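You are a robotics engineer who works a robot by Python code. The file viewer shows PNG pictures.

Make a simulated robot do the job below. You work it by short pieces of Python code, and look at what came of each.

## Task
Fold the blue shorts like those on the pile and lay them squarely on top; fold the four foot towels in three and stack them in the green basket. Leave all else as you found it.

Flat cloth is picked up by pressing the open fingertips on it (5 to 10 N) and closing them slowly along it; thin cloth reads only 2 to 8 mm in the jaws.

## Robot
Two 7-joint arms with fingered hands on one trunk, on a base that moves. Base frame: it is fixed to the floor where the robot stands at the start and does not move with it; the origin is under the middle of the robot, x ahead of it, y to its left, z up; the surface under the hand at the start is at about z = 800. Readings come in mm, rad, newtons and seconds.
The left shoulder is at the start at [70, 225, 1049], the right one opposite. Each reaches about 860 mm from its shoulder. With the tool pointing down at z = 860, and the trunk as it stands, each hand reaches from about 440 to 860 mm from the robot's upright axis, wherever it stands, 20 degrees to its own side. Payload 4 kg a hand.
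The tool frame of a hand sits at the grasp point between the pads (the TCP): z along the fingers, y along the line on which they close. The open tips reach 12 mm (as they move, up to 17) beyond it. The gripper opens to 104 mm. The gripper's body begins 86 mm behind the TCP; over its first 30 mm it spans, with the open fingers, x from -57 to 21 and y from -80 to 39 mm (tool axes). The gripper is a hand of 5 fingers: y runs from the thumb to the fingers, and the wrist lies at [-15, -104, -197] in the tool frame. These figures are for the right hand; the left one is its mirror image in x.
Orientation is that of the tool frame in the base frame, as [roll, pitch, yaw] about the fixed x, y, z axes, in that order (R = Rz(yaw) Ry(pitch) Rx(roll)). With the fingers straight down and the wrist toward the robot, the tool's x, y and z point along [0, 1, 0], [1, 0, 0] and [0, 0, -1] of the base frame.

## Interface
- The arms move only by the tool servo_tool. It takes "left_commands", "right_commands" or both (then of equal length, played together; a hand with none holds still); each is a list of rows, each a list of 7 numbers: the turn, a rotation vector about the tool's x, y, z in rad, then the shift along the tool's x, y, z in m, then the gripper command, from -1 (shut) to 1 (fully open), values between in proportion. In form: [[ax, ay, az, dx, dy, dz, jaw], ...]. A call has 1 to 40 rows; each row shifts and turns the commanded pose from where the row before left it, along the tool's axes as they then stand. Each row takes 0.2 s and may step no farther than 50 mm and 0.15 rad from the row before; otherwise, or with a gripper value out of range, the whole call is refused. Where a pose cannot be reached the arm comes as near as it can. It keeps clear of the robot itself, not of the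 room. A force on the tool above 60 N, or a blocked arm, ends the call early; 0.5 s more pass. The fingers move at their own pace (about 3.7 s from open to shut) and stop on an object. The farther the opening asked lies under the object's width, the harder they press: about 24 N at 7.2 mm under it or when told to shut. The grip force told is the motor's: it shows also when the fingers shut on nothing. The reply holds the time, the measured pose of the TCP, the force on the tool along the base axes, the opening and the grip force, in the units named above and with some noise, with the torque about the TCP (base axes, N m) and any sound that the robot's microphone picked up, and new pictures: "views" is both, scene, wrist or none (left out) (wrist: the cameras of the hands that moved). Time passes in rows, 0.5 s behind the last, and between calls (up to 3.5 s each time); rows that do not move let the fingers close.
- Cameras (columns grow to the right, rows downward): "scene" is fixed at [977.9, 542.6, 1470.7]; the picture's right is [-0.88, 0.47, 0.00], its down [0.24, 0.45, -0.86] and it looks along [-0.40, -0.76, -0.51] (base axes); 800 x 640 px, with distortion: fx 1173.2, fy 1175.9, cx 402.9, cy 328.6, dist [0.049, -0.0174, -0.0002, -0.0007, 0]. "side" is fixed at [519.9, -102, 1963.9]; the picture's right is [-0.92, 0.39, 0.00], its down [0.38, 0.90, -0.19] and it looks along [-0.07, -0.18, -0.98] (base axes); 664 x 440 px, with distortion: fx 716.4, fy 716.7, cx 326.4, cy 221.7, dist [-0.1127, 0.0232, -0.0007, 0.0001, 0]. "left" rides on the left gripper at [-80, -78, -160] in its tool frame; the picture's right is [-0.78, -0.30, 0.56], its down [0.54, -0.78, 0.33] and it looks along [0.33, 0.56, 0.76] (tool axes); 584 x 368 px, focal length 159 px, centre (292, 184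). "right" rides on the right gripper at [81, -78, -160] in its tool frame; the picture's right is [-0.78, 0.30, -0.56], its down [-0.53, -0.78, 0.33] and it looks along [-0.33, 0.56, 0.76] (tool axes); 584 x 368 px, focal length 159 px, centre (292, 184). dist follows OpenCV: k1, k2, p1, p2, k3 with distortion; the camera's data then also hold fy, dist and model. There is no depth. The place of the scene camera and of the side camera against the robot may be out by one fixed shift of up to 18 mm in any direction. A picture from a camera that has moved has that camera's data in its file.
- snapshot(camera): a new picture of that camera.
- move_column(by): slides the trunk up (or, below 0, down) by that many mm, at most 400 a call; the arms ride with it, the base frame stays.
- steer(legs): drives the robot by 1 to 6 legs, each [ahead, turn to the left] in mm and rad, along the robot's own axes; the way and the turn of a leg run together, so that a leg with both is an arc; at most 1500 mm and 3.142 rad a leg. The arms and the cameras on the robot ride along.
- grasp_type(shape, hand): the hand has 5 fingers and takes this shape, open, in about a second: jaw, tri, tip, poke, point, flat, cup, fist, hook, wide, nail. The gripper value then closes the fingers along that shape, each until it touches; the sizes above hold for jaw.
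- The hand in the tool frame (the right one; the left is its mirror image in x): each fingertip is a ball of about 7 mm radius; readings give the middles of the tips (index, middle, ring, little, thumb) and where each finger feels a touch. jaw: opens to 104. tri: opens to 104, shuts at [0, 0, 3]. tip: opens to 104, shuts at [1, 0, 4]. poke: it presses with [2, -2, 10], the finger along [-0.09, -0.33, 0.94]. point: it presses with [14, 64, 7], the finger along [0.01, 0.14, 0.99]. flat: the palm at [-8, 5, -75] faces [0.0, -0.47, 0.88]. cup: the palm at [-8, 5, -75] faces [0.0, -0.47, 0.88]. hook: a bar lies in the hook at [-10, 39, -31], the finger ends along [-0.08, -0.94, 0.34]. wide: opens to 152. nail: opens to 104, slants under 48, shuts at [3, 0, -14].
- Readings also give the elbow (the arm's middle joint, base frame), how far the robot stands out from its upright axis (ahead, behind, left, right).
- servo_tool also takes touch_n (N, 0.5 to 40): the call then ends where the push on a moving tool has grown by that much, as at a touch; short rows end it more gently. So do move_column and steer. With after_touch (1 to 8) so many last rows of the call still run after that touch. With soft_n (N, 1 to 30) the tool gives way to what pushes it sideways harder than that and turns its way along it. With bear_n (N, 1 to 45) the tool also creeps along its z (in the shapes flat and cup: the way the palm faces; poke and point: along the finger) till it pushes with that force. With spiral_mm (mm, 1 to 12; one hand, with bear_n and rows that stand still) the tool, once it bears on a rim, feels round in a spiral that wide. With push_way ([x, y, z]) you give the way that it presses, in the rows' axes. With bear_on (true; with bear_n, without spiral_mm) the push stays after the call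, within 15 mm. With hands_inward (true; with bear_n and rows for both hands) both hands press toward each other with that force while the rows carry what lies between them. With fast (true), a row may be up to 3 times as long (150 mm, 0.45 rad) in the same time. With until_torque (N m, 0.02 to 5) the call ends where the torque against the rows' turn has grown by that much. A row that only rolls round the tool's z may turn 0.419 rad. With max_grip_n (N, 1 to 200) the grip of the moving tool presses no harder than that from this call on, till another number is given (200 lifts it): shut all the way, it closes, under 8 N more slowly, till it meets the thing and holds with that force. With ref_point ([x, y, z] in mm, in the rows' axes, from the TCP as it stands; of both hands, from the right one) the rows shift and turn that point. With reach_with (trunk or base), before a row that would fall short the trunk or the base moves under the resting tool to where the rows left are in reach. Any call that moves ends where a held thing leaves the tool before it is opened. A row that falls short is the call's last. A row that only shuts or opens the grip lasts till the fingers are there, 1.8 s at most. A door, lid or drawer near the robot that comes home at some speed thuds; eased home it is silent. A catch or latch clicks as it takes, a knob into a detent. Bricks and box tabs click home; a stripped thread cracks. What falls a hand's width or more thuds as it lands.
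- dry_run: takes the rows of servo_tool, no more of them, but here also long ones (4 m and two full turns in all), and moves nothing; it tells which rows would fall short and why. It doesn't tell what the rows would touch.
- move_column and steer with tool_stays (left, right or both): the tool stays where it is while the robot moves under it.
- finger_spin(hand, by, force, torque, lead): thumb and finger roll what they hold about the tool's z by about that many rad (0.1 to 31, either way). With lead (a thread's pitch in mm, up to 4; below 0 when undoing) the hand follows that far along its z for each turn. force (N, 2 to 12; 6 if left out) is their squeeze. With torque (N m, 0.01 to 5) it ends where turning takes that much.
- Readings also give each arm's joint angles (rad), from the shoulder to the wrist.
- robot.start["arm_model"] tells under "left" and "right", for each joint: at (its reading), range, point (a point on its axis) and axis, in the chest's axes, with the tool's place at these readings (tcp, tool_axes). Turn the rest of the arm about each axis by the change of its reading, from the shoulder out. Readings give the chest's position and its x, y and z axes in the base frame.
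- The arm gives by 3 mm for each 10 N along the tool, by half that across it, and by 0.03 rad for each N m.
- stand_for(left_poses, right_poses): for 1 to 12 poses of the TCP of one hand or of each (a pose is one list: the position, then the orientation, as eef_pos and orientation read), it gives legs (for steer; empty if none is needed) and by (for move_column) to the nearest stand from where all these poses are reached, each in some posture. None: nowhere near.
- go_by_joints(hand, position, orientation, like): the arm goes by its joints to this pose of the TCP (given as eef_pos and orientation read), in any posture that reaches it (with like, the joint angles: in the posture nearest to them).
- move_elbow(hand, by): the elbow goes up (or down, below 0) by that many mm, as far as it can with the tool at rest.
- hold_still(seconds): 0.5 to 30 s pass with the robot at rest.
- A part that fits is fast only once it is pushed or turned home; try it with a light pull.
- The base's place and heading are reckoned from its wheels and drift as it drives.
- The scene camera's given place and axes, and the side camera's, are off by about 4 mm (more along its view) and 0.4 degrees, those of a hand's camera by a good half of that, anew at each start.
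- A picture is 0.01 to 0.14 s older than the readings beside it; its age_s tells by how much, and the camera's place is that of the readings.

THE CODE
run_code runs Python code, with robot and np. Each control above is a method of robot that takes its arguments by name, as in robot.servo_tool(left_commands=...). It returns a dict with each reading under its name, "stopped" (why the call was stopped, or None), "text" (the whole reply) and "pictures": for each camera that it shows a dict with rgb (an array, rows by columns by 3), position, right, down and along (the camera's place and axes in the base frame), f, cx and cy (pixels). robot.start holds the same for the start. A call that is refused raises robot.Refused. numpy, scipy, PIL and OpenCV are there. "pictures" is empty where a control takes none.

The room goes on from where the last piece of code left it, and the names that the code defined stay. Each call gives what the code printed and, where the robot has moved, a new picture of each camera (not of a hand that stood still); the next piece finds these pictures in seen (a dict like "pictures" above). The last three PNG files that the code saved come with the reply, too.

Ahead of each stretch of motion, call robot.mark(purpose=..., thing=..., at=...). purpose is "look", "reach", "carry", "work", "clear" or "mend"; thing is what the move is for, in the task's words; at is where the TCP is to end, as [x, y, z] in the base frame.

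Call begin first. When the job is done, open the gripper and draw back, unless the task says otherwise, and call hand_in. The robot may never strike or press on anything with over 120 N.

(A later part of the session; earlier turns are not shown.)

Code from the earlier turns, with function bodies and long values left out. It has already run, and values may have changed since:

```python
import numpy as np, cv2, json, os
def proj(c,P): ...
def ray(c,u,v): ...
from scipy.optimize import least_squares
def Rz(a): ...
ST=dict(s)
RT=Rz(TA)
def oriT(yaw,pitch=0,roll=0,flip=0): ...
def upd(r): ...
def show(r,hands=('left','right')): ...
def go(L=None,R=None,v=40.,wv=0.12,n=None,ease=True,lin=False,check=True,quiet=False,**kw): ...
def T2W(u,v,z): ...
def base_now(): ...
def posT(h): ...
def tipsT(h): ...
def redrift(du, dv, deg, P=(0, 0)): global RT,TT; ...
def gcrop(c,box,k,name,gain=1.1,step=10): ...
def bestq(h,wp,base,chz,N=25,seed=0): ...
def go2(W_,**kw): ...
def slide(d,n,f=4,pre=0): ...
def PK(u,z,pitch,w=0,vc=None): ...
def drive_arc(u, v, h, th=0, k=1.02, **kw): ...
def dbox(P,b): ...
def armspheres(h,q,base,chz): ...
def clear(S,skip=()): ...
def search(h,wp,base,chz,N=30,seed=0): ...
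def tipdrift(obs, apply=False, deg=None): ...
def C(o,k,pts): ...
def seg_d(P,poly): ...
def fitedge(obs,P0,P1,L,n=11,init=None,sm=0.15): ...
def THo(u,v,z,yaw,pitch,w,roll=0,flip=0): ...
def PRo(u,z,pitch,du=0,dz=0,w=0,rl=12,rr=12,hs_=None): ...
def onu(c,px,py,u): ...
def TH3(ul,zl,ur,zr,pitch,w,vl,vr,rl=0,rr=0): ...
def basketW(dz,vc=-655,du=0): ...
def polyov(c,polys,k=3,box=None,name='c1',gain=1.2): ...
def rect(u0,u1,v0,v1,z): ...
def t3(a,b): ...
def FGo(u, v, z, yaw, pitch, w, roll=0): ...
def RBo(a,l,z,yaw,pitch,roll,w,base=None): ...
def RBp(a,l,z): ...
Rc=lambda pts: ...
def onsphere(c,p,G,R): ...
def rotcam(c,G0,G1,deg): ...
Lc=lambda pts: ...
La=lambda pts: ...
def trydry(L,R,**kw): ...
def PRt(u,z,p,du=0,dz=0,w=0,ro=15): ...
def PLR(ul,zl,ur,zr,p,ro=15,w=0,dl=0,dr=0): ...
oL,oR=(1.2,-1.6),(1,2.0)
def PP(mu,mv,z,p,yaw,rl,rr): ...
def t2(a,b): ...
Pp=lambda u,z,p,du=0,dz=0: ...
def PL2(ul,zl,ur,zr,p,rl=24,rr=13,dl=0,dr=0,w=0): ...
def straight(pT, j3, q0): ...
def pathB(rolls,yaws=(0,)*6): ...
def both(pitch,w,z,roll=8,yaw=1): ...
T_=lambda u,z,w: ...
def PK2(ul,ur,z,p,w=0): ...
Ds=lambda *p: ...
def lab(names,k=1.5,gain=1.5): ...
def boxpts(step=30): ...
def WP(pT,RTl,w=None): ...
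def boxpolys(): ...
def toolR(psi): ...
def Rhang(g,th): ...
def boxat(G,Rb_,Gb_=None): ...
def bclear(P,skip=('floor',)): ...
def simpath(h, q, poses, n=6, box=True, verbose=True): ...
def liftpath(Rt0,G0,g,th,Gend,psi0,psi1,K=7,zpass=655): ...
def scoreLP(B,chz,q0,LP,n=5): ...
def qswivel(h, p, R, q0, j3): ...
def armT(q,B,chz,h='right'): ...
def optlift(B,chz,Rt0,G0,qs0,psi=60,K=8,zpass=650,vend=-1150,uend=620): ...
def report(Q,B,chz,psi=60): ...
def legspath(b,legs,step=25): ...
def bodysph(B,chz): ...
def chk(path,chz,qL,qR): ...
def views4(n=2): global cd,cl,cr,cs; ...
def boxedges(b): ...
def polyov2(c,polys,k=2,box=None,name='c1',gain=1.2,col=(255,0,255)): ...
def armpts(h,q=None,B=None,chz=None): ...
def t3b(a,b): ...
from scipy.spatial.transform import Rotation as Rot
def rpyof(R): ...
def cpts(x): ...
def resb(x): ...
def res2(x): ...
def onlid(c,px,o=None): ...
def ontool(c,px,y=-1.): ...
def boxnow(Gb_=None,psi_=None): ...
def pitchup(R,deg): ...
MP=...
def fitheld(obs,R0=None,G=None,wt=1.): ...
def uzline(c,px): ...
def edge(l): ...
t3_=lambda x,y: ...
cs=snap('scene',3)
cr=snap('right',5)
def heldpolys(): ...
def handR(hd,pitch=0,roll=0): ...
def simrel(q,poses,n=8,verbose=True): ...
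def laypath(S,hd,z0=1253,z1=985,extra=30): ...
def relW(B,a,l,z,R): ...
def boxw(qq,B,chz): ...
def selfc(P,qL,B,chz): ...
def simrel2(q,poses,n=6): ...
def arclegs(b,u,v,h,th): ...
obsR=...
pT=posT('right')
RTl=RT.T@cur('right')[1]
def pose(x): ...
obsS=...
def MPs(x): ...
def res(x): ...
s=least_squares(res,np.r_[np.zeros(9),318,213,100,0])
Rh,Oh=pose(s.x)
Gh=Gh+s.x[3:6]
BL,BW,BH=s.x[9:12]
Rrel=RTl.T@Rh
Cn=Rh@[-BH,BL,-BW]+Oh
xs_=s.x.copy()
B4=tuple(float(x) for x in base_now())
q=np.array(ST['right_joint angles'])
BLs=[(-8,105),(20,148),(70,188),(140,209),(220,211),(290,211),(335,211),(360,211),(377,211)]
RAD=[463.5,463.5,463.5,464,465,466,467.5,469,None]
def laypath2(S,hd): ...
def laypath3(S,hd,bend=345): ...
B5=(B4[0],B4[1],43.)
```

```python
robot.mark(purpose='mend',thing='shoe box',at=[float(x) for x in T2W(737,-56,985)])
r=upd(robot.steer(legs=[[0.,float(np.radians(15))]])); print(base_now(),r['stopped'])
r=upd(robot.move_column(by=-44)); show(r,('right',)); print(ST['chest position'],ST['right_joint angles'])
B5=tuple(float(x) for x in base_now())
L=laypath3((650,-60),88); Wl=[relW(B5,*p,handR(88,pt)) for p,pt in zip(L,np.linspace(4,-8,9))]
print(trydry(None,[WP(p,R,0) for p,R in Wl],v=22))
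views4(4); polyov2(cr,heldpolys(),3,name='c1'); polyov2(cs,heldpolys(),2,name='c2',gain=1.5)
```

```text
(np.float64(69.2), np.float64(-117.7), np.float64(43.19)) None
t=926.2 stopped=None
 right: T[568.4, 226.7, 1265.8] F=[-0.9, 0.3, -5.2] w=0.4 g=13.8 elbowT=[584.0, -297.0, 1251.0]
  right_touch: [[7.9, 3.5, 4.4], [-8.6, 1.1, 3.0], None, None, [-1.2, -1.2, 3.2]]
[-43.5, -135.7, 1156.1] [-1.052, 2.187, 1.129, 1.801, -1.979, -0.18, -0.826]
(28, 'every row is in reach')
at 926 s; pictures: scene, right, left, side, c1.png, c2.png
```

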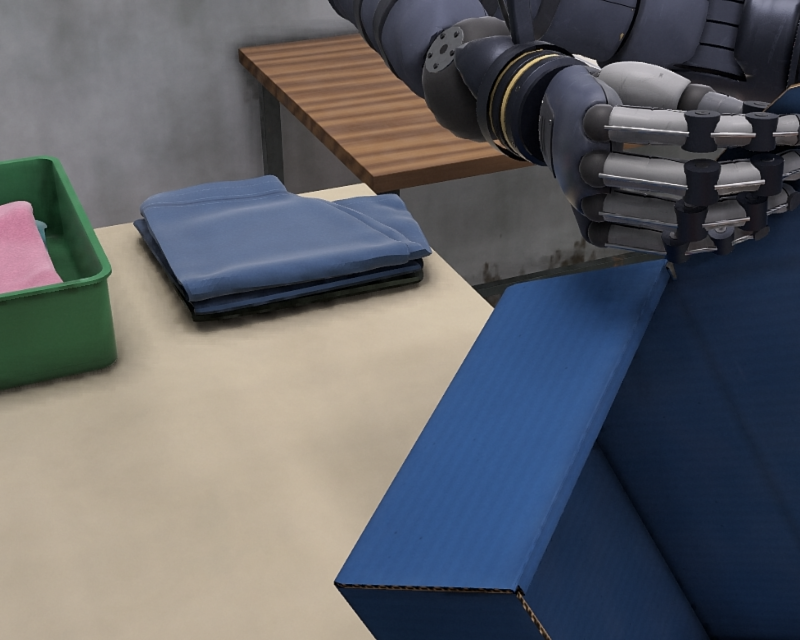

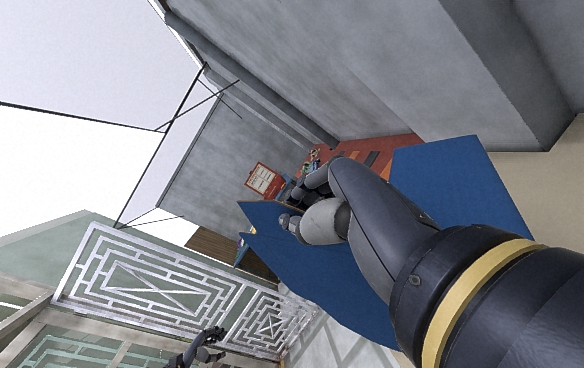

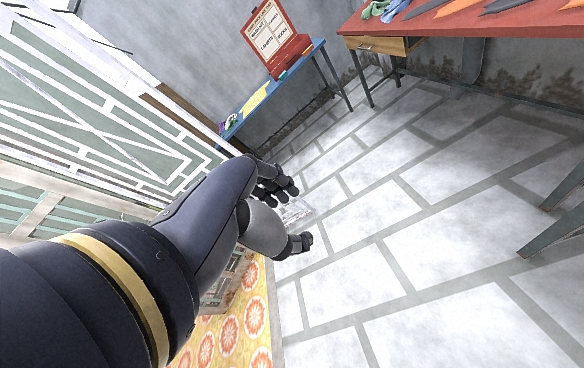

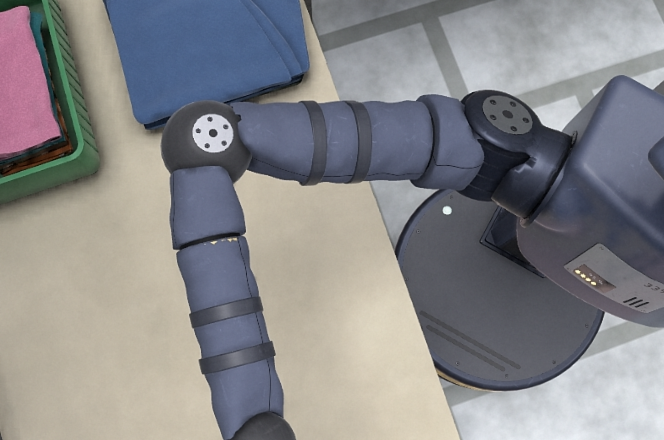

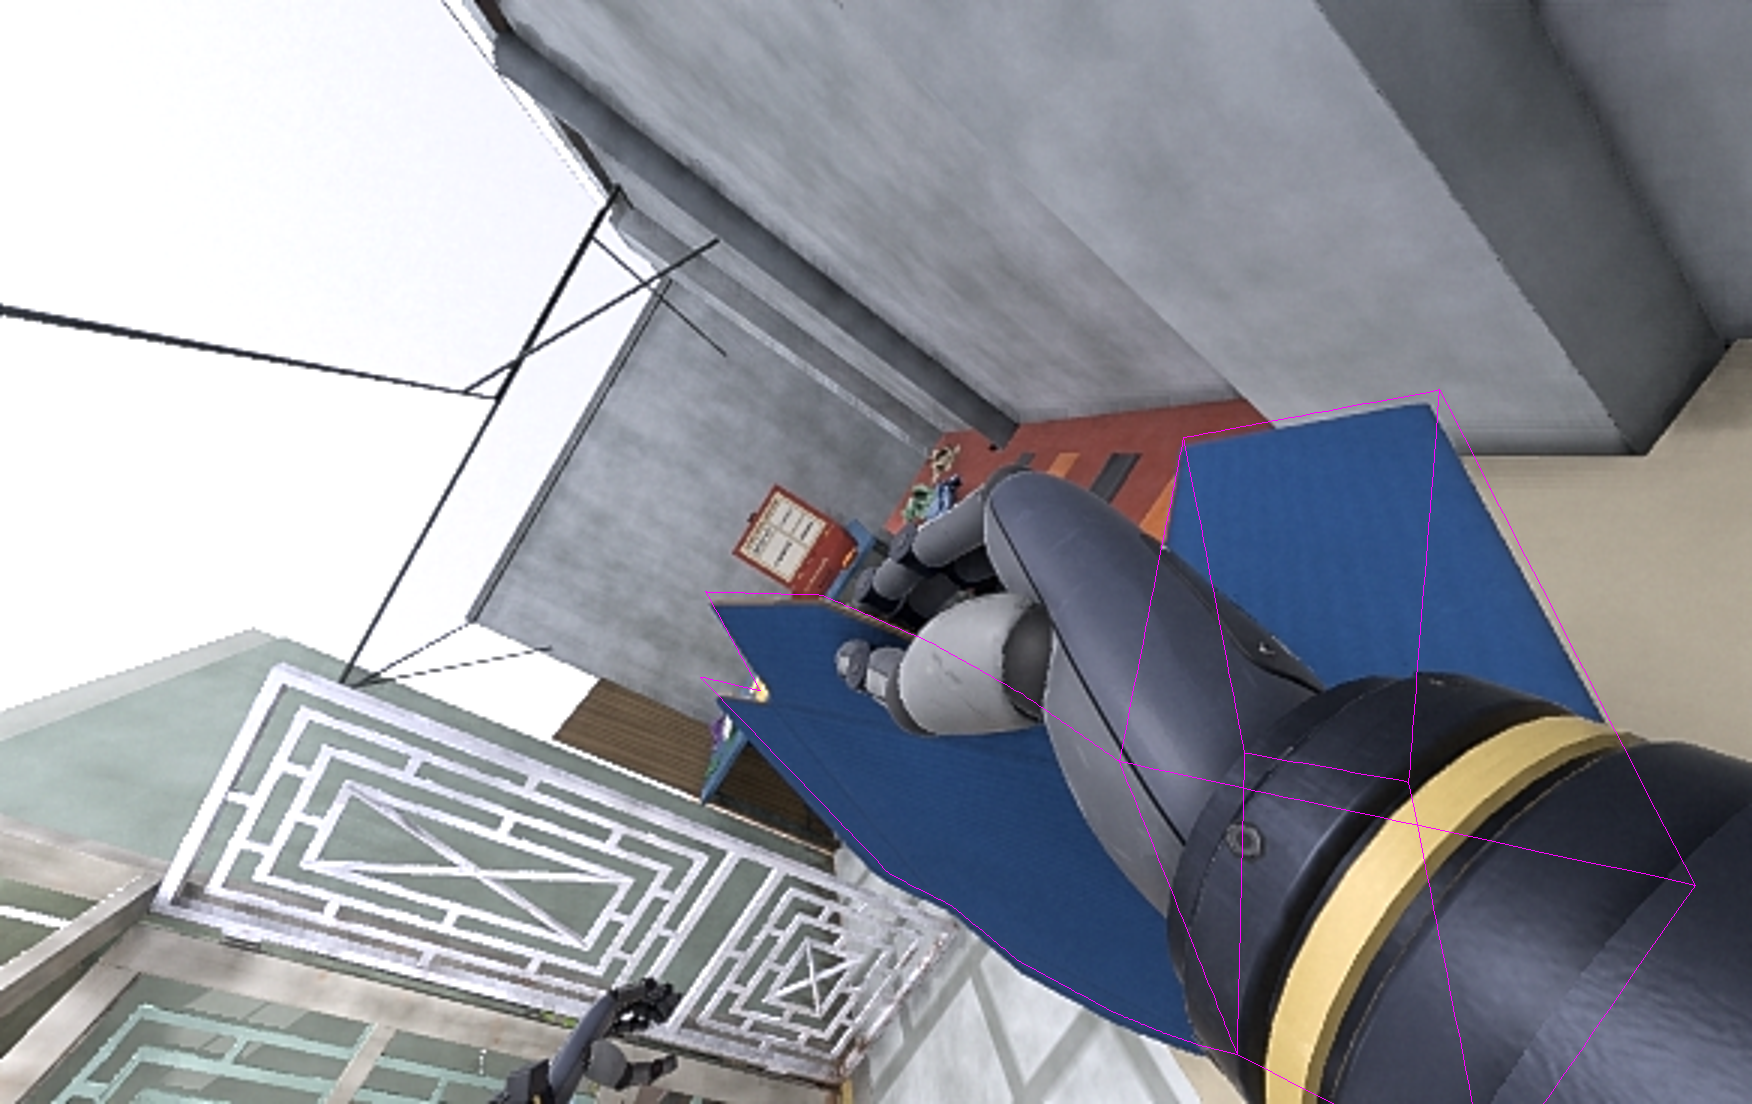

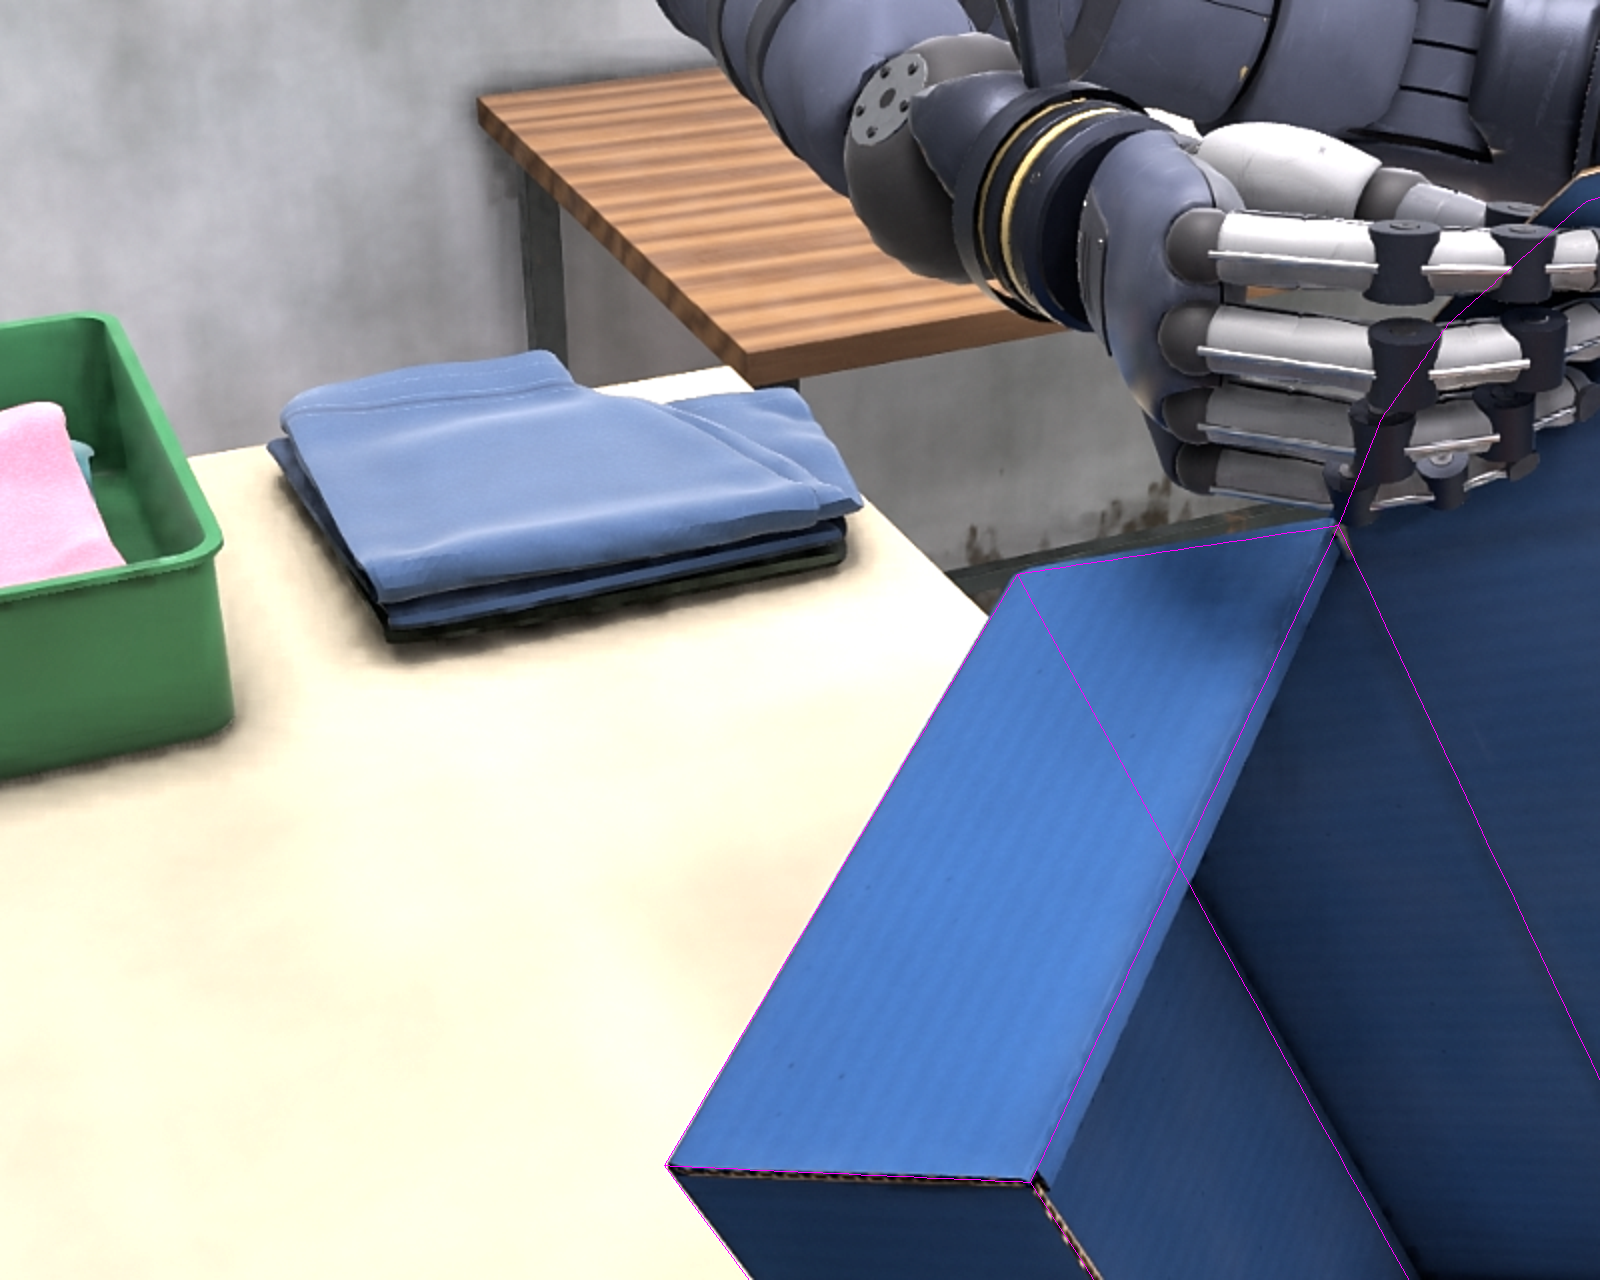

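```python
Wl[0]=(Wl[0][0]+[0,0,7],Wl[0][1])
r=go(R=[WP(p,R,0) for p,R in Wl[:5]],v=20,wv=0.06); print(ST['right_joint angles'],ST['right_fingertips'])
views4(3)
```

```text
rows 20, wall 8s; err {'right': [113.7, 17.5, 0.9]}
t=930.7 stopped=None
 right: T[654.6, 41.9, 1152.0] F=[-0.8, -1.1, -1.2] w=1.6 g=13.8 elbowT=[536.0, -413.0, 1248.0]
  right_touch: [[7.1, 1.4, 2.9], [-9.8, 1.1, 4.6], [-26.4, -0.1, -0.5], None, [1.2, -1.0, 2.3]]
  right joints allow a turn about the tool's z of: [2.269, -1.571]
[-0.466, 1.909, 0.171, 1.77, -2.468, -0.7, -0.567] [[7.1, 7.4, 3.5], [-9.8, 6.0, 4.2], [-26.9, 5.5, -1.4], [-42.4, 4.6, -12.9], [0.9, -7.4, 3.9]]
at 931 s; pictures: scene, right, side
```

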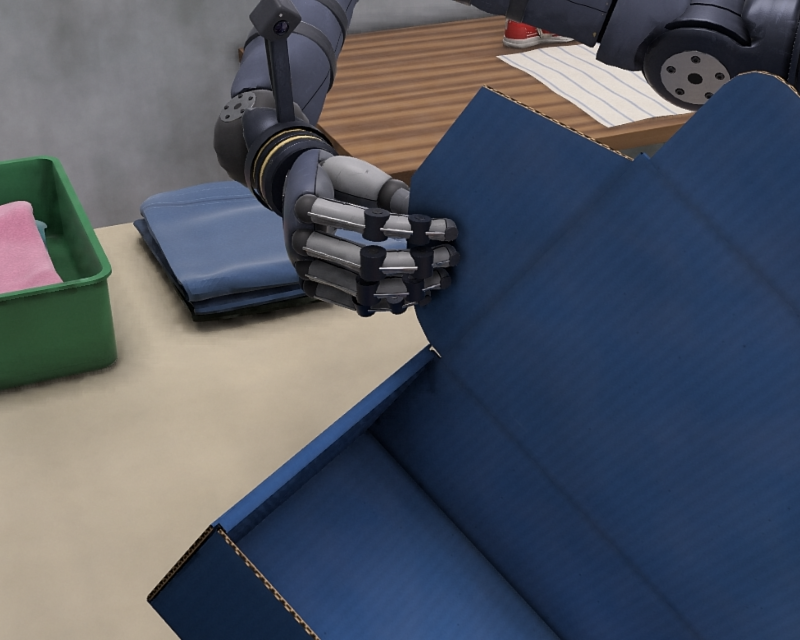

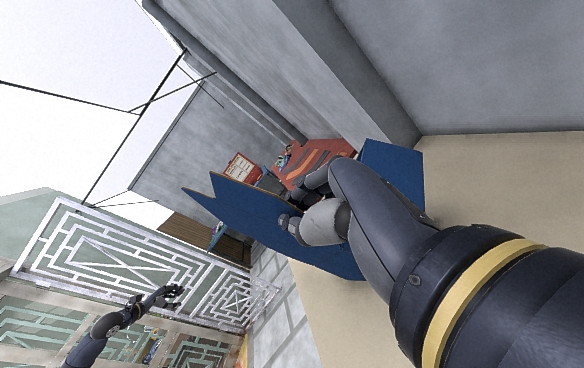

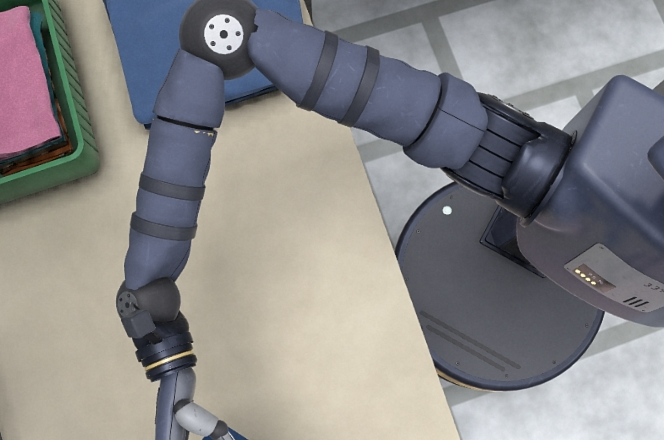

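```python
MP.update(rn=(0,0,-BW),bn=(-BH,0,-BW),tn=(-BH,0,0),h=(0,0,-2),hi=(0,12,-3),flS=(165,-76,-3))
def fit2(obs,R0,O0):
    def pose(x): return Rot.from_rotvec(x[:3]).as_matrix()@R0,O0+x[3:6]
    def res(x):
        R,O=pose(x); out=[]
        for k,c,px in obs: out+=list((proj(c,R@MP[k]+O)-(np.array(px)-{'left':oL,'right':oR}.get(c['name'],0)))/(1.5 if c['name'] in('left','right') else 4))
        return np.array(out)
    s=least_squares(res,np.zeros(6)); R,O=pose(s.x); print('res',s.fun.round(1)); print('TCP in box',(R.T@(posT('right')-O)).round(1),'\n',R.round(2)); return R,O
Rg_=Rhang(43+88+90,30)
Rm,Om=fit2([('bn',cs,(147,599)),('rn',cs,(212,524)),('hi',cs,(441,357)),('h',cs,(431,345)),('inn',cs,(645,155)),('flS',cs,(484,87)),('fl',cr,(209.5,171.5)),('rn',cr,(366.5,139)),('bn',cr,(422.5,152.5))],Rg_,posT('right')-Rg_@Gh)
print({k:(Rm@v+Om).round().tolist() for k,v in dict(ff=(-BH,BL,-BW),fb=(-BH,BL,0),nf=(-BH,0,-BW),nb=(-BH,0,0)).items()})
```

```text
res [-0.7  1.4 -0.7  2.9  0.2  0.7 -0.3  0.  -0.1  0.   0.4  0.4 -4.   0.5
  0.4 -0.6  1.2  0.5]
TCP in box [ 69.6 -33.6  -6.6] 
 [[-0.31 -0.46 -0.83]
 [ 0.51  0.66 -0.55]
 [ 0.8  -0.6   0.03]]
{'ff': [715.0, 305.0, 798.0], 'fb': [537.0, 187.0, 804.0], 'nf': [863.0, 92.0, 990.0], 'nb': [686.0, -26.0, 997.0]}
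at 931 s; pictures: none, as the robot has not moved
```

```python
gcrop(cr,(170,120,440,290),6,'c1',gain=1.7); polyov2(cs,[p@Rm.T+Om for p in boxpolys()],2,name='c2',gain=1.6)
print(proj(cs,tipsT('right')).round(1))
```

```text
[[446.4 243.6]
 [447.1 268.4]
 [437.7 291.1]
 [420.2 308.2]
 [456.5 243.1]]
at 931 s; pictures: c1.png, c2.png
```

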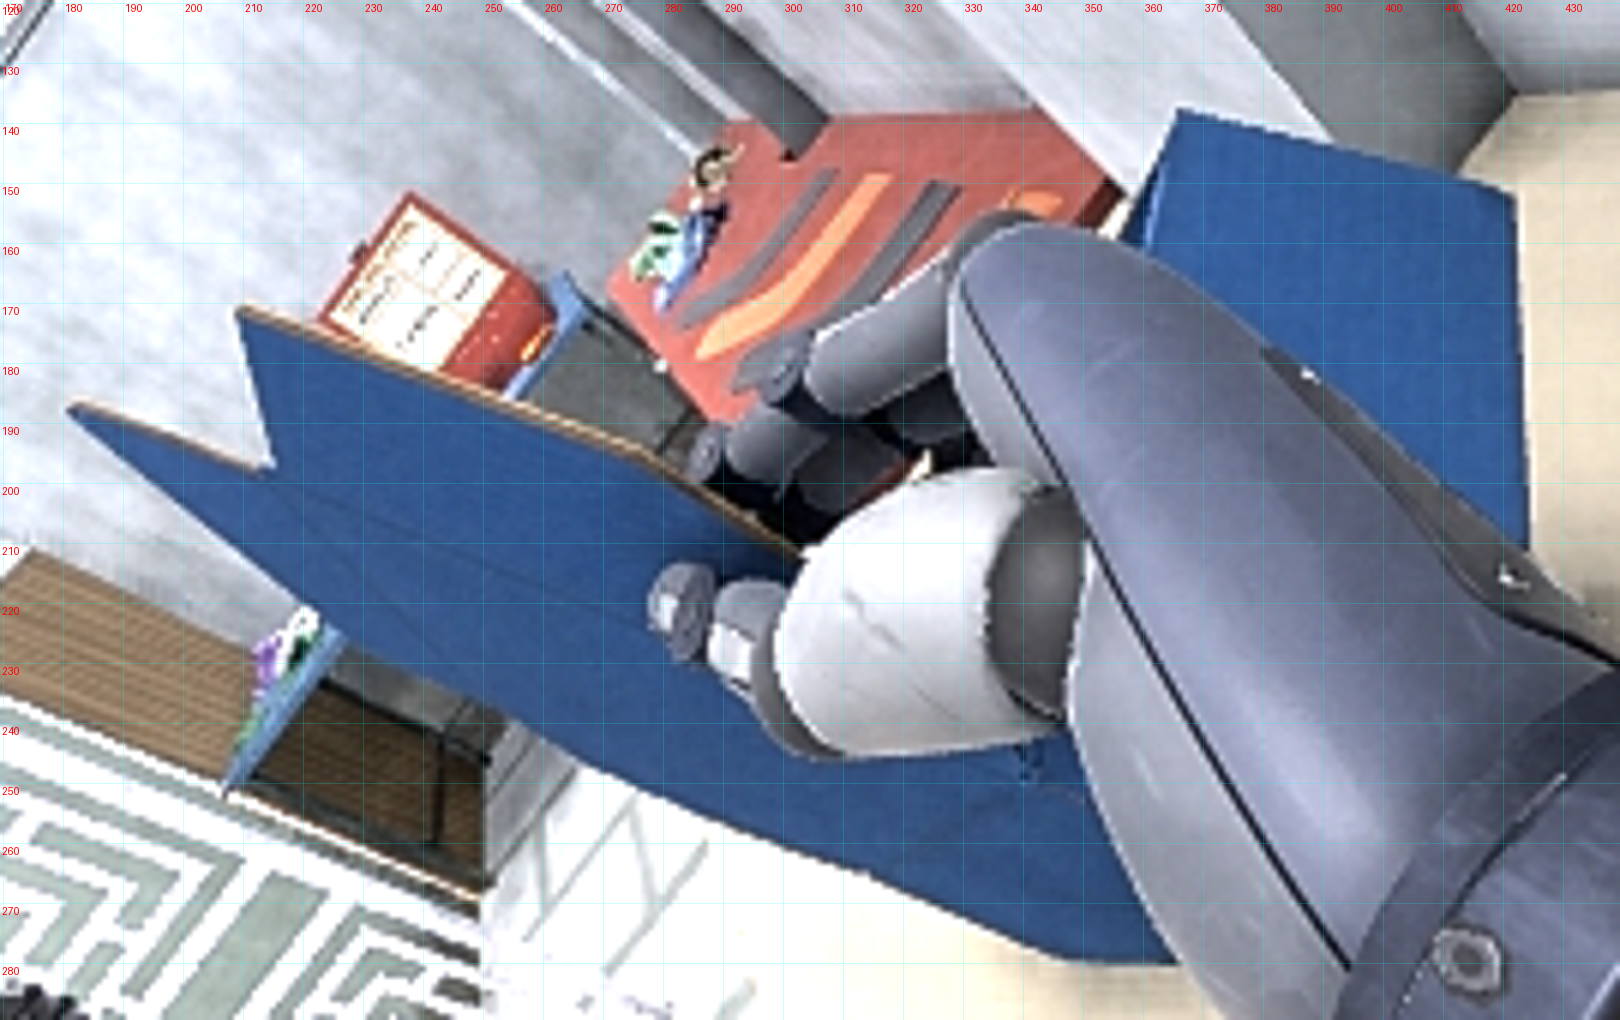

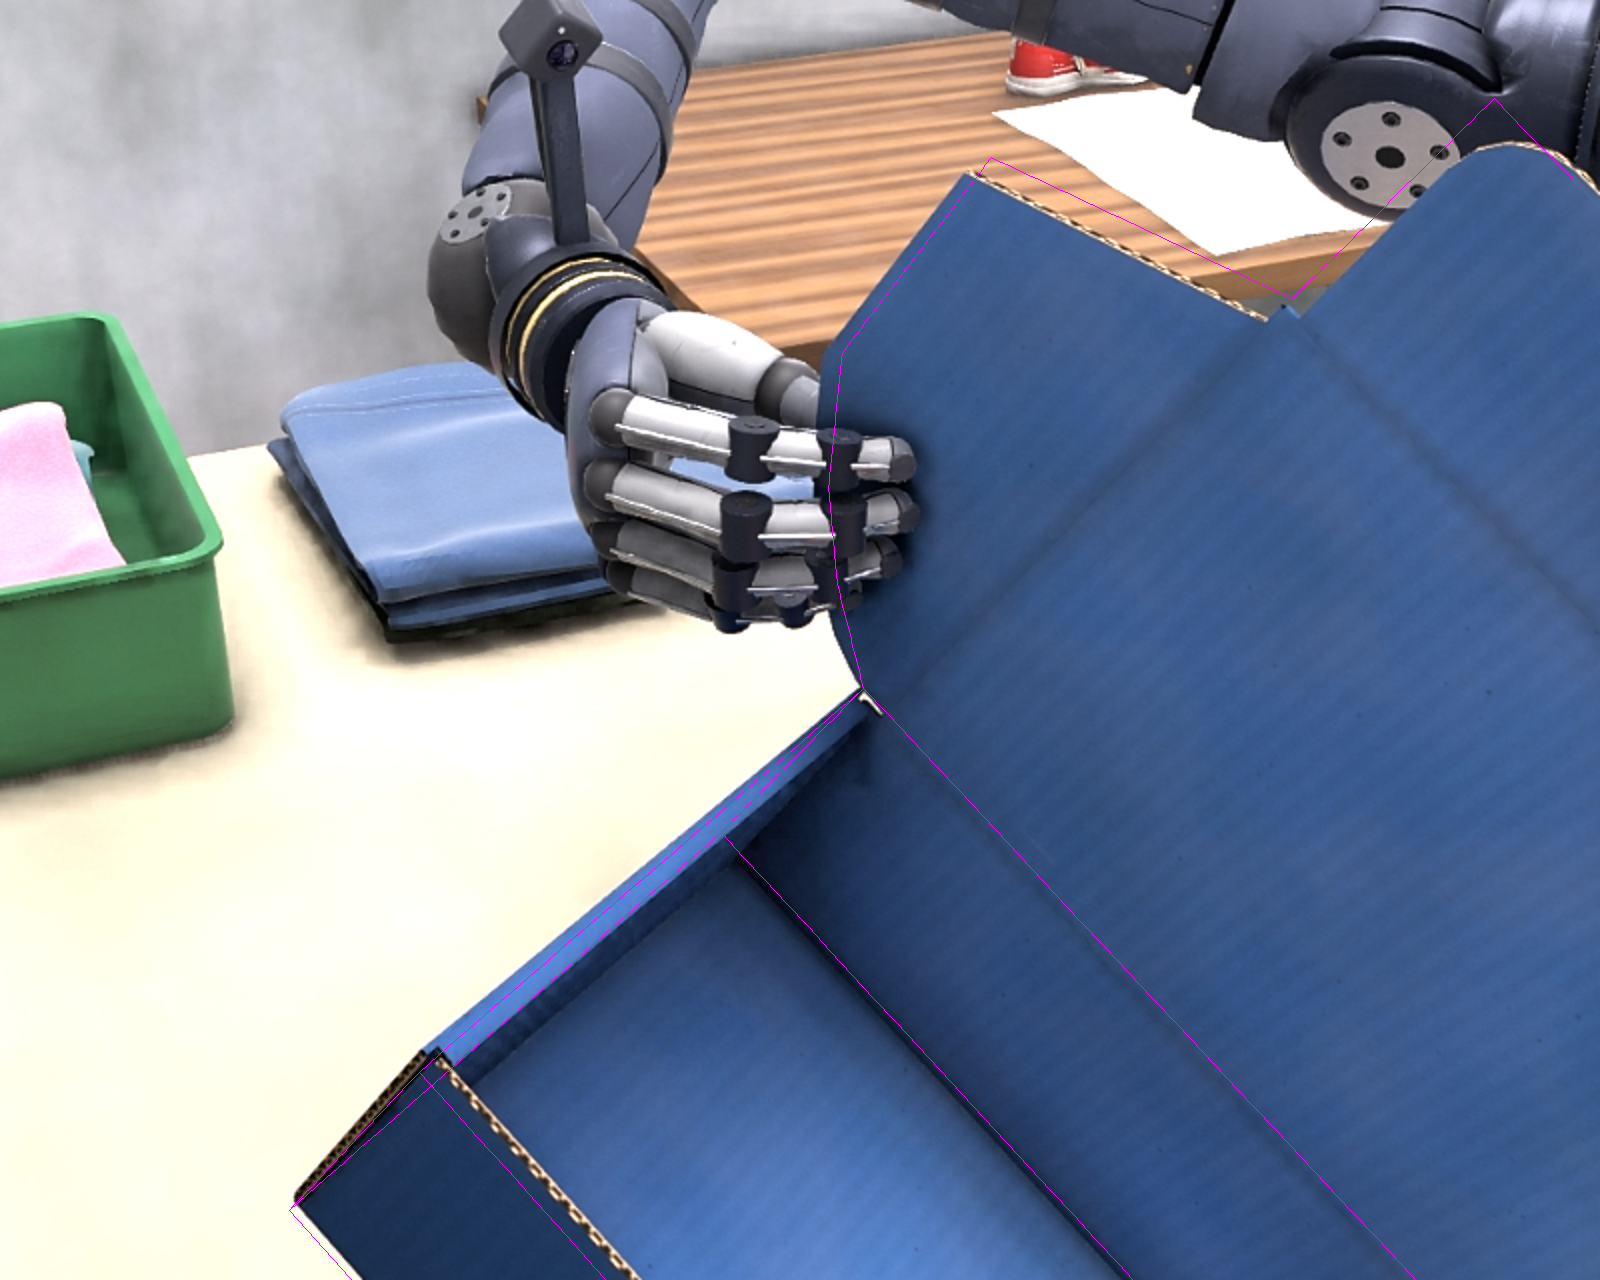

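```python
Rm,Om=fit2([('bn',cs,(147,599)),('rn',cs,(212,524)),('hi',cs,(441,357)),('h',cs,(431,345)),('inn',cs,(645,155)),('flS',cs,(484,87))],Rm,Om)
def onpl(c,px,R,O,n):
    d=ray(c,*px); p=np.array(c['position']); t=((O-p)@R[:,2]+n)/(d@R[:,2]); return R.T@(p+t*d-O)
print('index',onpl(cs,(449,229),Rm,Om,-10).round(),'middle',onpl(cs,(451,255),Rm,Om,-10).round(),'corner',onpl(cs,(411,177),Rm,Om,-3).round())
print({k:(Rm@v+Om).round().tolist() for k,v in dict(ff=(-BH,BL,-BW),fb=(-BH,BL,0),nf=(-BH,0,-BW),nb=(-BH,0,0)).items()})
Rr_,Or_,G2=fitheld([('fl',cr,(209,171.5)),('fc',cr,(273,195.5)),('inn',cr,(215,198)),('rn',cr,(366,137.5)),('bn',cr,(422,152)),('h',cr,(341,247))],R0=Rm,G=Gh,wt=0.4)
print({k:(Rr_@v+Or_).round().tolist() for k,v in dict(ff=(-BH,BL,-BW),fb=(-BH,BL,0),nf=(-BH,0,-BW),nb=(-BH,0,0)).items()})
```

```text
res [-0.1 -0.4  0.   0.5  0.2  0.3 -0.3 -0.2 -0.5 -0.5  0.7  0.3]
TCP in box [ 75.1 -32.4 -14.6] 
 [[-0.32 -0.45 -0.83]
 [ 0.5   0.67 -0.55]
 [ 0.81 -0.59  0.01]]
index [ 83. -39. -10.] middle [ 71. -28. -10.] corner [ 84. -78.  -3.]
{'ff': [715.0, 302.0, 799.0], 'fb': [537.0, 184.0, 801.0], 'nf': [861.0, 86.0, 990.0], 'nb': [683.0, -32.0, 993.0]}
res [ 0.1  0.9 -0.5  0.5 -1.4 -0.5  0.4  1.4  0.7  0.5  0.9 -2.6 -0.5  0.8
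  0.1]
G [ 74.9 -33.3  -2.5] box axes in tool [[0.81, 0.09, 0.58], [-0.58, 0.06, 0.81], [0.03, -0.99, 0.1]]
{'ff': [713.0, 305.0, 792.0], 'fb': [539.0, 181.0, 798.0], 'nf': [867.0, 98.0, 987.0], 'nb': [693.0, -25.0, 993.0]}
at 931 s; pictures: none, as the robot has not moved
```

```python
G=posT('right'); hb=123.5; f=np.array([np.cos(np.radians(hb)),np.sin(np.radians(hb)),0]); b0=np.sqrt(400**2-(G[2]-800)**2)
Wl2=[]
for th,Rr,sl,pt in ((38,401,0,-3),(48,402,0,-5),(56,402,3,-7),(61,401,7,-8),(63.75,400,10,-8)):
    b=Rr*np.sin(np.radians(th))-sl; p=G-f*(b-b0); p[2]=800+Rr*np.cos(np.radians(th)); Wl2.append((p,handR(130,pt)))
print(np.round([w[0] for w in Wl2])); q=np.array(ST['right_joint angles']); chz=ST['chest position'][2]
simpath('right',q,[(B5,chz,p,R) for p,R in Wl2],n=3)
t=trydry(None,[WP(p,R,0) for p,R in Wl2],v=16); print(t)
if 'every row' in t[1]:
    r=go(R=[WP(p,R,0) for p,R in Wl2],v=16,wv=0.06); print(ST['right_joint angles'],ST['right_fingertips']); views4(3)
```

```text
[[ 686.   -6. 1116.]
 [ 715.  -49. 1069.]
 [ 732.  -75. 1025.]
 [ 739.  -86.  994.]
 [ 742.  -90.  977.]]
0 [686, -6, 1116] [-0.42, 1.84, 0.04, 1.66, -2.57, -0.82, -0.55] e0/0.00 dq0.05 elb [531, -429, 1229] (257, 'mainTop') 
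1 [715, -49, 1069] [-0.56, 1.81, 0.05, 1.5, -2.61, -0.98, -0.6] e0/0.00 dq0.06 elb [536, -428, 1212] (211, 'basket') 
2 [732, -75, 1025] [-0.8, 1.82, 0.16, 1.36, -2.56, -1.1, -0.69] e0/0.00 dq0.09 elb [547, -415, 1201] (169, 'basket') 
3 [739, -86, 994] [-0.99, 1.86, 0.23, 1.28, -2.5, -1.17, -0.77] e0/0.00 dq0.06 elb [557, -401, 1193] (143, 'mainTop') 
4 [742, -90, 977] [-1.11, 1.88, 0.27, 1.23, -2.44, -1.22, -0.81] e0/0.00 dq0.04 elb [563, -391, 1186] (126, 'mainTop') 
(18, 'every row is in reach')
rows 18, wall 10s; err {'right': [113.2, 16.8, 1.6]}
t=934.7 stopped=None
 right: T[742.2, -91.1, 978.5] F=[-1.2, 0.3, -0.2] w=0.8 g=13.6 elbowT=[567.0, -380.0, 1198.0]
  right_touch: [[5.5, 2.0, 3.5], [-10.9, 0.5, 4.0], [-25.3, 0.5, 0.8], None, [0.3, -1.4, 1.5]]
  right joints allow a turn about the tool's z of: [1.92, -0.175]
[-1.052, 1.932, 0.143, 1.23, -2.358, -1.248, -0.853] [[6.1, 6.8, 2.6], [-10.7, 5.7, 3.8], [-26.9, 5.5, -1.4], [-42.4, 4.6, -12.9], [-0.3, -7.4, 3.3]]
at 935 s; pictures: scene, right, side
```

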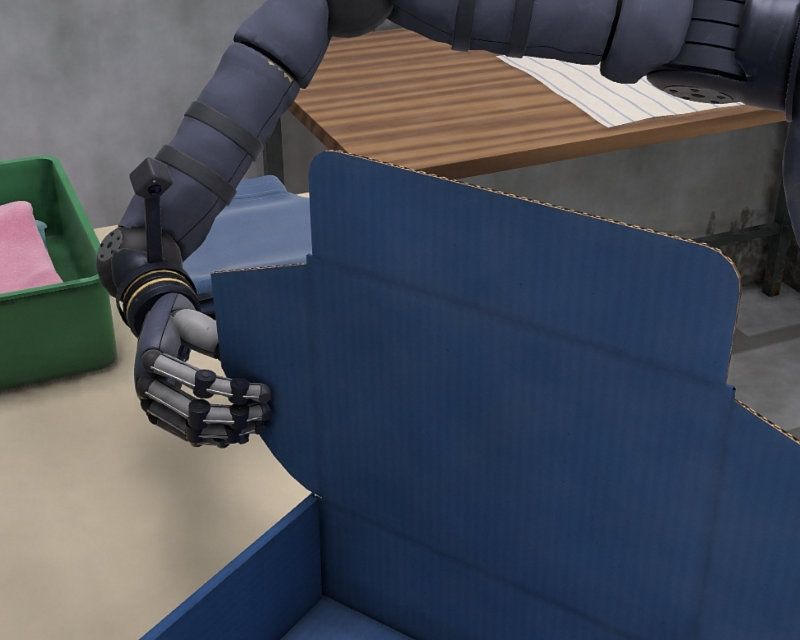

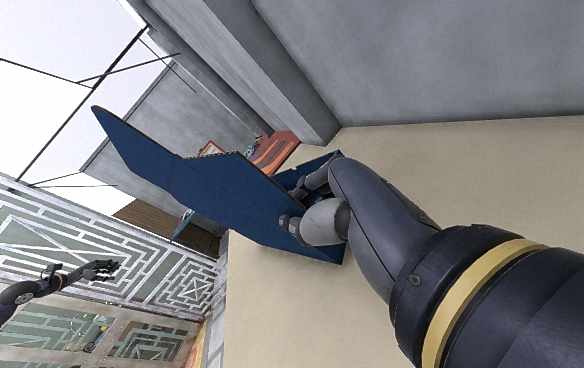

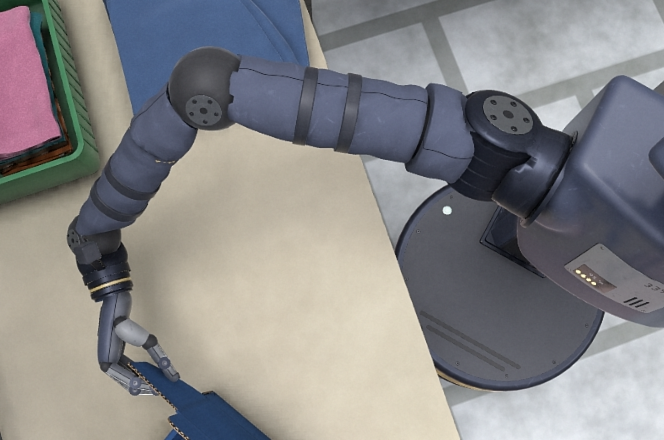

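```python
MP.update(innF=(205,BL-10,0),tni=(-BH+3,12,-3))
Ru,Ou=fit2([('hi',cs,(321,499)),('h',cs,(314,493)),('inn',cs,(309,256)),('innF',cs,(734,387)),('flS',cs,(213,272)),('tni',cs,(324,597))],Rhang(213,90),posT('right')-Rhang(213,90)@[78,-36,0])
print({k:(Ru@v+Ou).round().tolist() for k,v in dict(ff=(-BH,BL,-BW),fb=(-BH,BL,0),nf=(-BH,0,-BW),nb=(-BH,0,0)).items()})
print('tab top',[onpl(cs,px,Ru,Ou,-3).round().tolist() for px in ((345,153),(520,200),(700,243))])
print(Rhang(-90,0).round(2),Rhang(213,90).round(2))
def downR(yaw,pitch=0,roll=0): return RT.T@oriT(yaw,pitch,roll)
res=[]
for th in (-40,-20,0,20,40):
  for bu,bv in ((-300,-600),(-150,-600),(0,-600),(-150,-500),(50,-520)):
    for ch in (1280,1400):
      for rl in (0,25,-25):
        Bx=(bu,bv,th); sols=bestq('right',WP(np.array([160,-1152,1141.]),downR(90,0,rl)),Bx,ch,N=8)
        if sols: m,qq,el=sols[0]; res.append((round(m,2),Bx,ch,rl,qq.round(2).tolist(),el.round().tolist()))
for x in sorted(res,reverse=True)[:25]: print(x)
print(downR(90,0,25).round(2))
```

```text
res [-0.1  0.  -1.1 -0.  -0.5 -0.7  0.2  0.1  0.9  0.9  0.6 -0.3]
TCP in box [ 79.3 -27.5 -23.3] 
 [[ 0.   -0.52 -0.86]
 [-0.02  0.86 -0.52]
 [ 1.    0.02 -0.01]]
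{'ff': [722.0, 311.0, 810.0], 'fb': [540.0, 201.0, 808.0], 'nf': [890.0, 35.0, 802.0], 'nb': [707.0, -75.0, 801.0]}
tab top [[286.0, 49.0, -3.0], [284.0, 176.0, -3.0], [285.0, 285.0, -3.0]]
[[ 0. -1.  0.]
 [ 0. -0. -1.]
 [ 1.  0.  0.]] [[-0.54 -0.   -0.84]
 [ 0.84  0.   -0.54]
 [ 0.   -1.    0.  ]]
(np.float64(0.74), (-300, -600, 0), 1400, -25, [1.11, 1.52, -1.32, 1.25, -0.74, 1.26, 0.93], [-196.0, -1154.0, 1389.0])
(np.float64(0.68), (0, -600, -20), 1400, -25, [0.41, 1.89, -0.95, 1.76, -0.48, 1.13, 0.56], [-143.0, -1126.0, 1485.0])
(np.float64(0.64), (-150, -500, 0), 1400, -25, [0.05, 1.88, -0.96, 1.12, -0.05, 1.37, 0.27], [-73.0, -1045.0, 1484.0])
(np.float64(0.61), (50, -520, -20), 1400, -25, [0.01, 1.95, -0.83, 1.43, -0.21, 1.32, 0.19], [-56.0, -1052.0, 1510.0])
(np.float64(0.61), (-150, -600, 0), 1400, -25, [1.46, 1.95, -1.74, 1.62, -0.75, 1.26, 0.84], [-185.0, -1138.0, 1408.0])
(np.float64(0.61), (-300, -600, -20), 1400, -25, [1.37, 0.92, -1.44, 0.96, 2.25, -1.36, -2.15], [-197.0, -1143.0, 1359.0])
(np.float64(0.6), (-150, -600, -20), 1400, -25, [1.09, 1.39, -1.22, 1.5, 2.26, -1.29, -2.13], [-203.0, -1162.0, 1369.0])
(np.float64(0.6), (-150, -600, -40), 1400, -25, [1.41, 0.79, -1.53, 1.18, 2.26, -1.35, -2.16], [-197.0, -1143.0, 1362.0])
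(np.float64(0.59), (0, -600, -40), 1400, -25, [1.14, 1.22, -1.23, 1.57, 2.19, -1.42, -2.17], [-192.0, -1128.0, 1350.0])
(np.float64(0.57), (-150, -600, -20), 1280, -25, [-0.58, 1.86, 0.47, 1.51, -0.56, 1.33, 1.01], [-202.0, -1154.0, 1356.0])
(np.float64(0.54), (-300, -600, 20), 1400, -25, [0.15, 2.03, -1.38, 1.29, 0.33, 1.21, 0.18], [-68.0, -1079.0, 1527.0])
(np.float64(0.53), (-300, -600, 0), 1280, -25, [-0.55, 1.62, 0.64, 1.27, -0.82, 1.48, 1.15], [-202.0, -1154.0, 1296.0])
(np.float64(0.5), (-150, -600, -40), 1280, -25, [1.62, 0.8, -1.5, 1.19, 2.3, -1.51, -2.01], [-198.0, -1145.0, 1293.0])
(np.float64(0.49), (-150, -600, 0), 1400, 0, [-0.31, 2.08, -0.64, 1.45, -0.16, 1.26, 0.71], [-19.0, -1119.0, 1538.0])
(np.float64(0.48), (-300, -600, -20), 1280, -25, [1.58, 0.93, -1.41, 0.98, 2.22, -1.53, -1.98], [-197.0, -1145.0, 1285.0])
(np.float64(0.46), (50, -520, -20), 1280, -25, [0.33, 2.06, -0.82, 1.45, -0.32, 1.54, 0.44], [-94.0, -1024.0, 1419.0])
(np.float64(0.46), (0, -600, -20), 1400, 0, [0.13, 1.62, -0.37, 1.65, -0.92, 1.55, 1.2], [-108.0, -1151.0, 1412.0])
(np.float64(0.46), (0, -600, -40), 1400, 0, [1.67, 0.97, -1.92, 1.39, 2.29, -1.55, -1.96], [-106.0, -1147.0, 1414.0])
(np.float64(0.46), (-150, -500, 0), 1280, -25, [0.32, 2.01, -0.93, 1.14, -0.21, 1.55, 0.51], [-109.0, -1031.0, 1403.0])
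(np.float64(0.45), (0, -600, -40), 1280, -25, [-0.69, 2.11, 0.46, 1.59, -0.36, 1.32, 0.76], [-173.0, -1112.0, 1406.0])
(np.float64(0.45), (-300, -600, 20), 1280, -25, [1.46, 2.07, -1.4, 1.31, -0.79, 1.56, 1.05], [-186.0, -1116.0, 1298.0])
(np.float64(0.44), (-150, -600, 0), 1280, -25, [0.68, 2.13, -1.06, 1.64, -0.35, 1.3, 0.75], [-173.0, -1114.0, 1410.0])
(np.float64(0.43), (0, -600, 0), 1400, 25, [1.83, 0.5, 1.98, 1.59, 0.74, 1.57, -0.09], [343.0, -999.0, 1465.0])
(np.float64(0.42), (50, -520, 0), 1400, 0, [1.01, 2.08, -1.64, 1.39, -0.73, 1.58, 0.66], [-3.0, -1042.0, 1476.0])
(np.float64(0.41), (50, -520, -40), 1280, -25, [-0.74, 2.13, 0.37, 1.28, -0.31, 1.54, 0.54], [-116.0, -1036.0, 1401.0])
[[-0.91  0.   -0.42]
 [ 0.    1.    0.  ]
 [ 0.42  0.   -0.91]]
at 935 s; pictures: none, as the robot has not moved
```

```python
hn=211.5; Ru=Rhang(hn,90)
if Ru[2,0]<0.9: Ru=np.c_[[0,0,1.],np.cross([np.cos(np.radians(hn)),np.sin(np.radians(hn)),0],[0,0,1.]),[np.cos(np.radians(hn)),np.sin(np.radians(hn)),0]]
def Rup(hn): n=np.array([np.cos(np.radians(hn)),np.sin(np.radians(hn)),0]); return np.c_[[0,0,1.],np.cross(n,[0,0,1.]),n]
Ru=Rup(hn); Ou=posT('right')-Ru@[79,-33,-1.5]; Ou[2]=899; print(Ru.round(2),Ou.round())
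Gt=Ou+Ru@[245,161,-1.5]; print(Gt.round())
def torel(B,ch,p,R): Rb=Rz(np.radians(B[2])); return Rb.T@(np.array(p)-[B[0],B[1],ch]),Rb.T@R
out=[]; ch=1400
for rl in (0,-15,-28):
    Rg=downR(hn-180,0,rl); sols=bestq('right',WP(Gt,Rg),B5,ch,N=30); uniq=[]
    for m,qq,el in sols:
        if m>0.2 and all(np.abs(qq-u_).max()>0.9 for u_ in uniq): uniq.append(qq)
    for q0 in uniq[:5]:
        for Bx in ((-300,-600,0),(-200,-580,0),(-100,-580,-15),(-150,-560,-25),(-250,-600,15)):
            lift=torel(B5,ch,Gt+Rg[:,1]*100+[0,0,130],downR(hn-180,-14,rl)); app=torel(Bx,ch,(160,-1050,1260),downR(90,-14,rl)); fin=torel(Bx,ch,(160,-1152,1144),downR(90,0,rl))
            o=simrel2(q0,[lift,app,fin],n=8)
            if o[3]<1: out.append((round(o[1].min()-max(0,o[2]-0.3),2),rl,Bx,q0.round(2).tolist(),o[1].round(2).tolist(),round(o[2],2),o[0][-1].round(2).tolist()))
for x in sorted(out,reverse=True)[:14]: print(*x)
print(downR(90,-14,0).round(2))
```

```text
[[ 0.   -0.52 -0.85]
 [ 0.    0.85 -0.52]
 [ 1.    0.    0.  ]] [724. -64. 899.]
[ 641.   74. 1144.]
0.47 -15 (-300, -600, 0) [1.64, 0.84, -1.86, 1.96, 0.83, -1.44, 1.37] [1.14, 1.01, 0.73, 0.61, 0.51, 0.49, 0.92] 0.32 [1.53, 1.42, -1.74, 1.14, 2.35, -1.41, -2.08]
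0.46 -15 (-150, -560, -25) [1.64, 0.84, -1.86, 1.96, 0.83, -1.44, 1.37] [1.15, 1.01, 0.73, 0.61, 0.61, 0.49, 0.89] 0.33 [1.44, 1.11, -1.57, 1.16, 2.25, -1.51, -2.11]
0.43 -15 (-100, -580, -15) [1.64, 0.84, -1.86, 1.96, 0.83, -1.44, 1.37] [1.13, 0.91, 0.73, 0.46, 0.58, 0.49, 0.89] 0.33 [1.64, 1.57, -1.83, 1.51, 2.28, -1.42, -2.11]
0.41 -15 (-200, -580, 0) [1.64, 0.84, -1.86, 1.96, 0.83, -1.44, 1.37] [1.08, 0.77, 0.64, 0.55, 0.59, 0.44, 0.9] 0.34 [1.78, 1.72, -1.93, 1.37, 2.27, -1.46, -2.1]
0.32 0 (-100, -580, -15) [1.57, 1.0, -1.76, 2.0, 0.84, -1.22, 1.38] [1.19, 1.06, 0.83, 0.57, 0.66, 0.32, 1.09] 0.28 [1.47, 1.43, -1.63, 1.38, 2.2, -1.62, -1.91]
0.32 0 (-300, -600, 0) [1.57, 1.0, -1.76, 2.0, 0.84, -1.22, 1.38] [1.19, 1.13, 0.83, 0.57, 0.65, 0.32, 1.07] 0.28 [1.41, 1.24, -1.55, 0.89, 2.22, -1.67, -1.93]
0.32 -28 (-300, -600, 0) [1.68, 0.69, -1.94, 1.9, 0.84, -1.61, 1.34] [1.04, 0.91, 0.59, 0.59, 0.4, 0.41, 0.73] 0.38 [1.73, 1.55, -1.98, 1.28, 2.46, -1.21, -2.27]
0.31 -28 (-150, -560, -25) [1.68, 0.69, -1.94, 1.9, 0.84, -1.61, 1.34] [1.09, 0.91, 0.64, 0.59, 0.44, 0.41, 0.68] 0.4 [1.51, 1.23, -1.72, 1.28, 2.42, -1.3, -2.33]
0.29 -28 (-200, -580, 0) [1.68, 0.69, -1.94, 1.9, 0.84, -1.61, 1.34] [0.93, 0.62, 0.48, 0.39, 0.63, 0.41, 0.78] 0.4 [2.04, 1.88, -2.09, 1.46, 2.23, -1.38, -2.23]
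0.28 0 (-200, -580, 0) [1.57, 1.0, -1.76, 2.0, 0.84, -1.22, 1.38] [1.19, 0.92, 0.83, 0.57, 0.62, 0.28, 1.05] 0.28 [1.54, 1.56, -1.73, 1.22, 2.24, -1.63, -1.95]
0.27 -15 (-250, -600, 15) [1.64, 0.84, -1.86, 1.96, 0.83, -1.44, 1.37] [0.94, 0.48, 0.65, 0.47, 0.81, 0.31, 0.98] 0.35 [2.03, 2.04, -1.92, 1.36, 2.05, -1.62, -2.02]
0.25 0 (-150, -560, -25) [1.57, 1.0, -1.76, 2.0, 0.84, -1.22, 1.38] [1.19, 1.13, 0.83, 0.57, 0.76, 0.25, 1.04] 0.3 [1.41, 0.93, -1.47, 0.95, 2.1, -1.75, -1.96]
0.23 -28 (-100, -580, -15) [1.68, 0.69, -1.94, 1.9, 0.84, -1.61, 1.34] [0.98, 0.76, 0.51, 0.34, 0.52, 0.41, 0.7] 0.41 [1.87, 1.7, -2.05, 1.58, 2.34, -1.3, -2.3]
0.21 0 (-250, -600, 15) [1.57, 1.0, -1.76, 2.0, 0.84, -1.22, 1.38] [1.16, 0.65, 0.68, 0.57, 0.7, 0.21, 1.07] 0.29 [1.78, 1.84, -1.88, 1.21, 2.16, -1.68, -1.94]
[[-1.    0.   -0.  ]
 [ 0.    0.97 -0.24]
 [ 0.   -0.24 -0.97]]
at 935 s; pictures: none, as the robot has not moved
```

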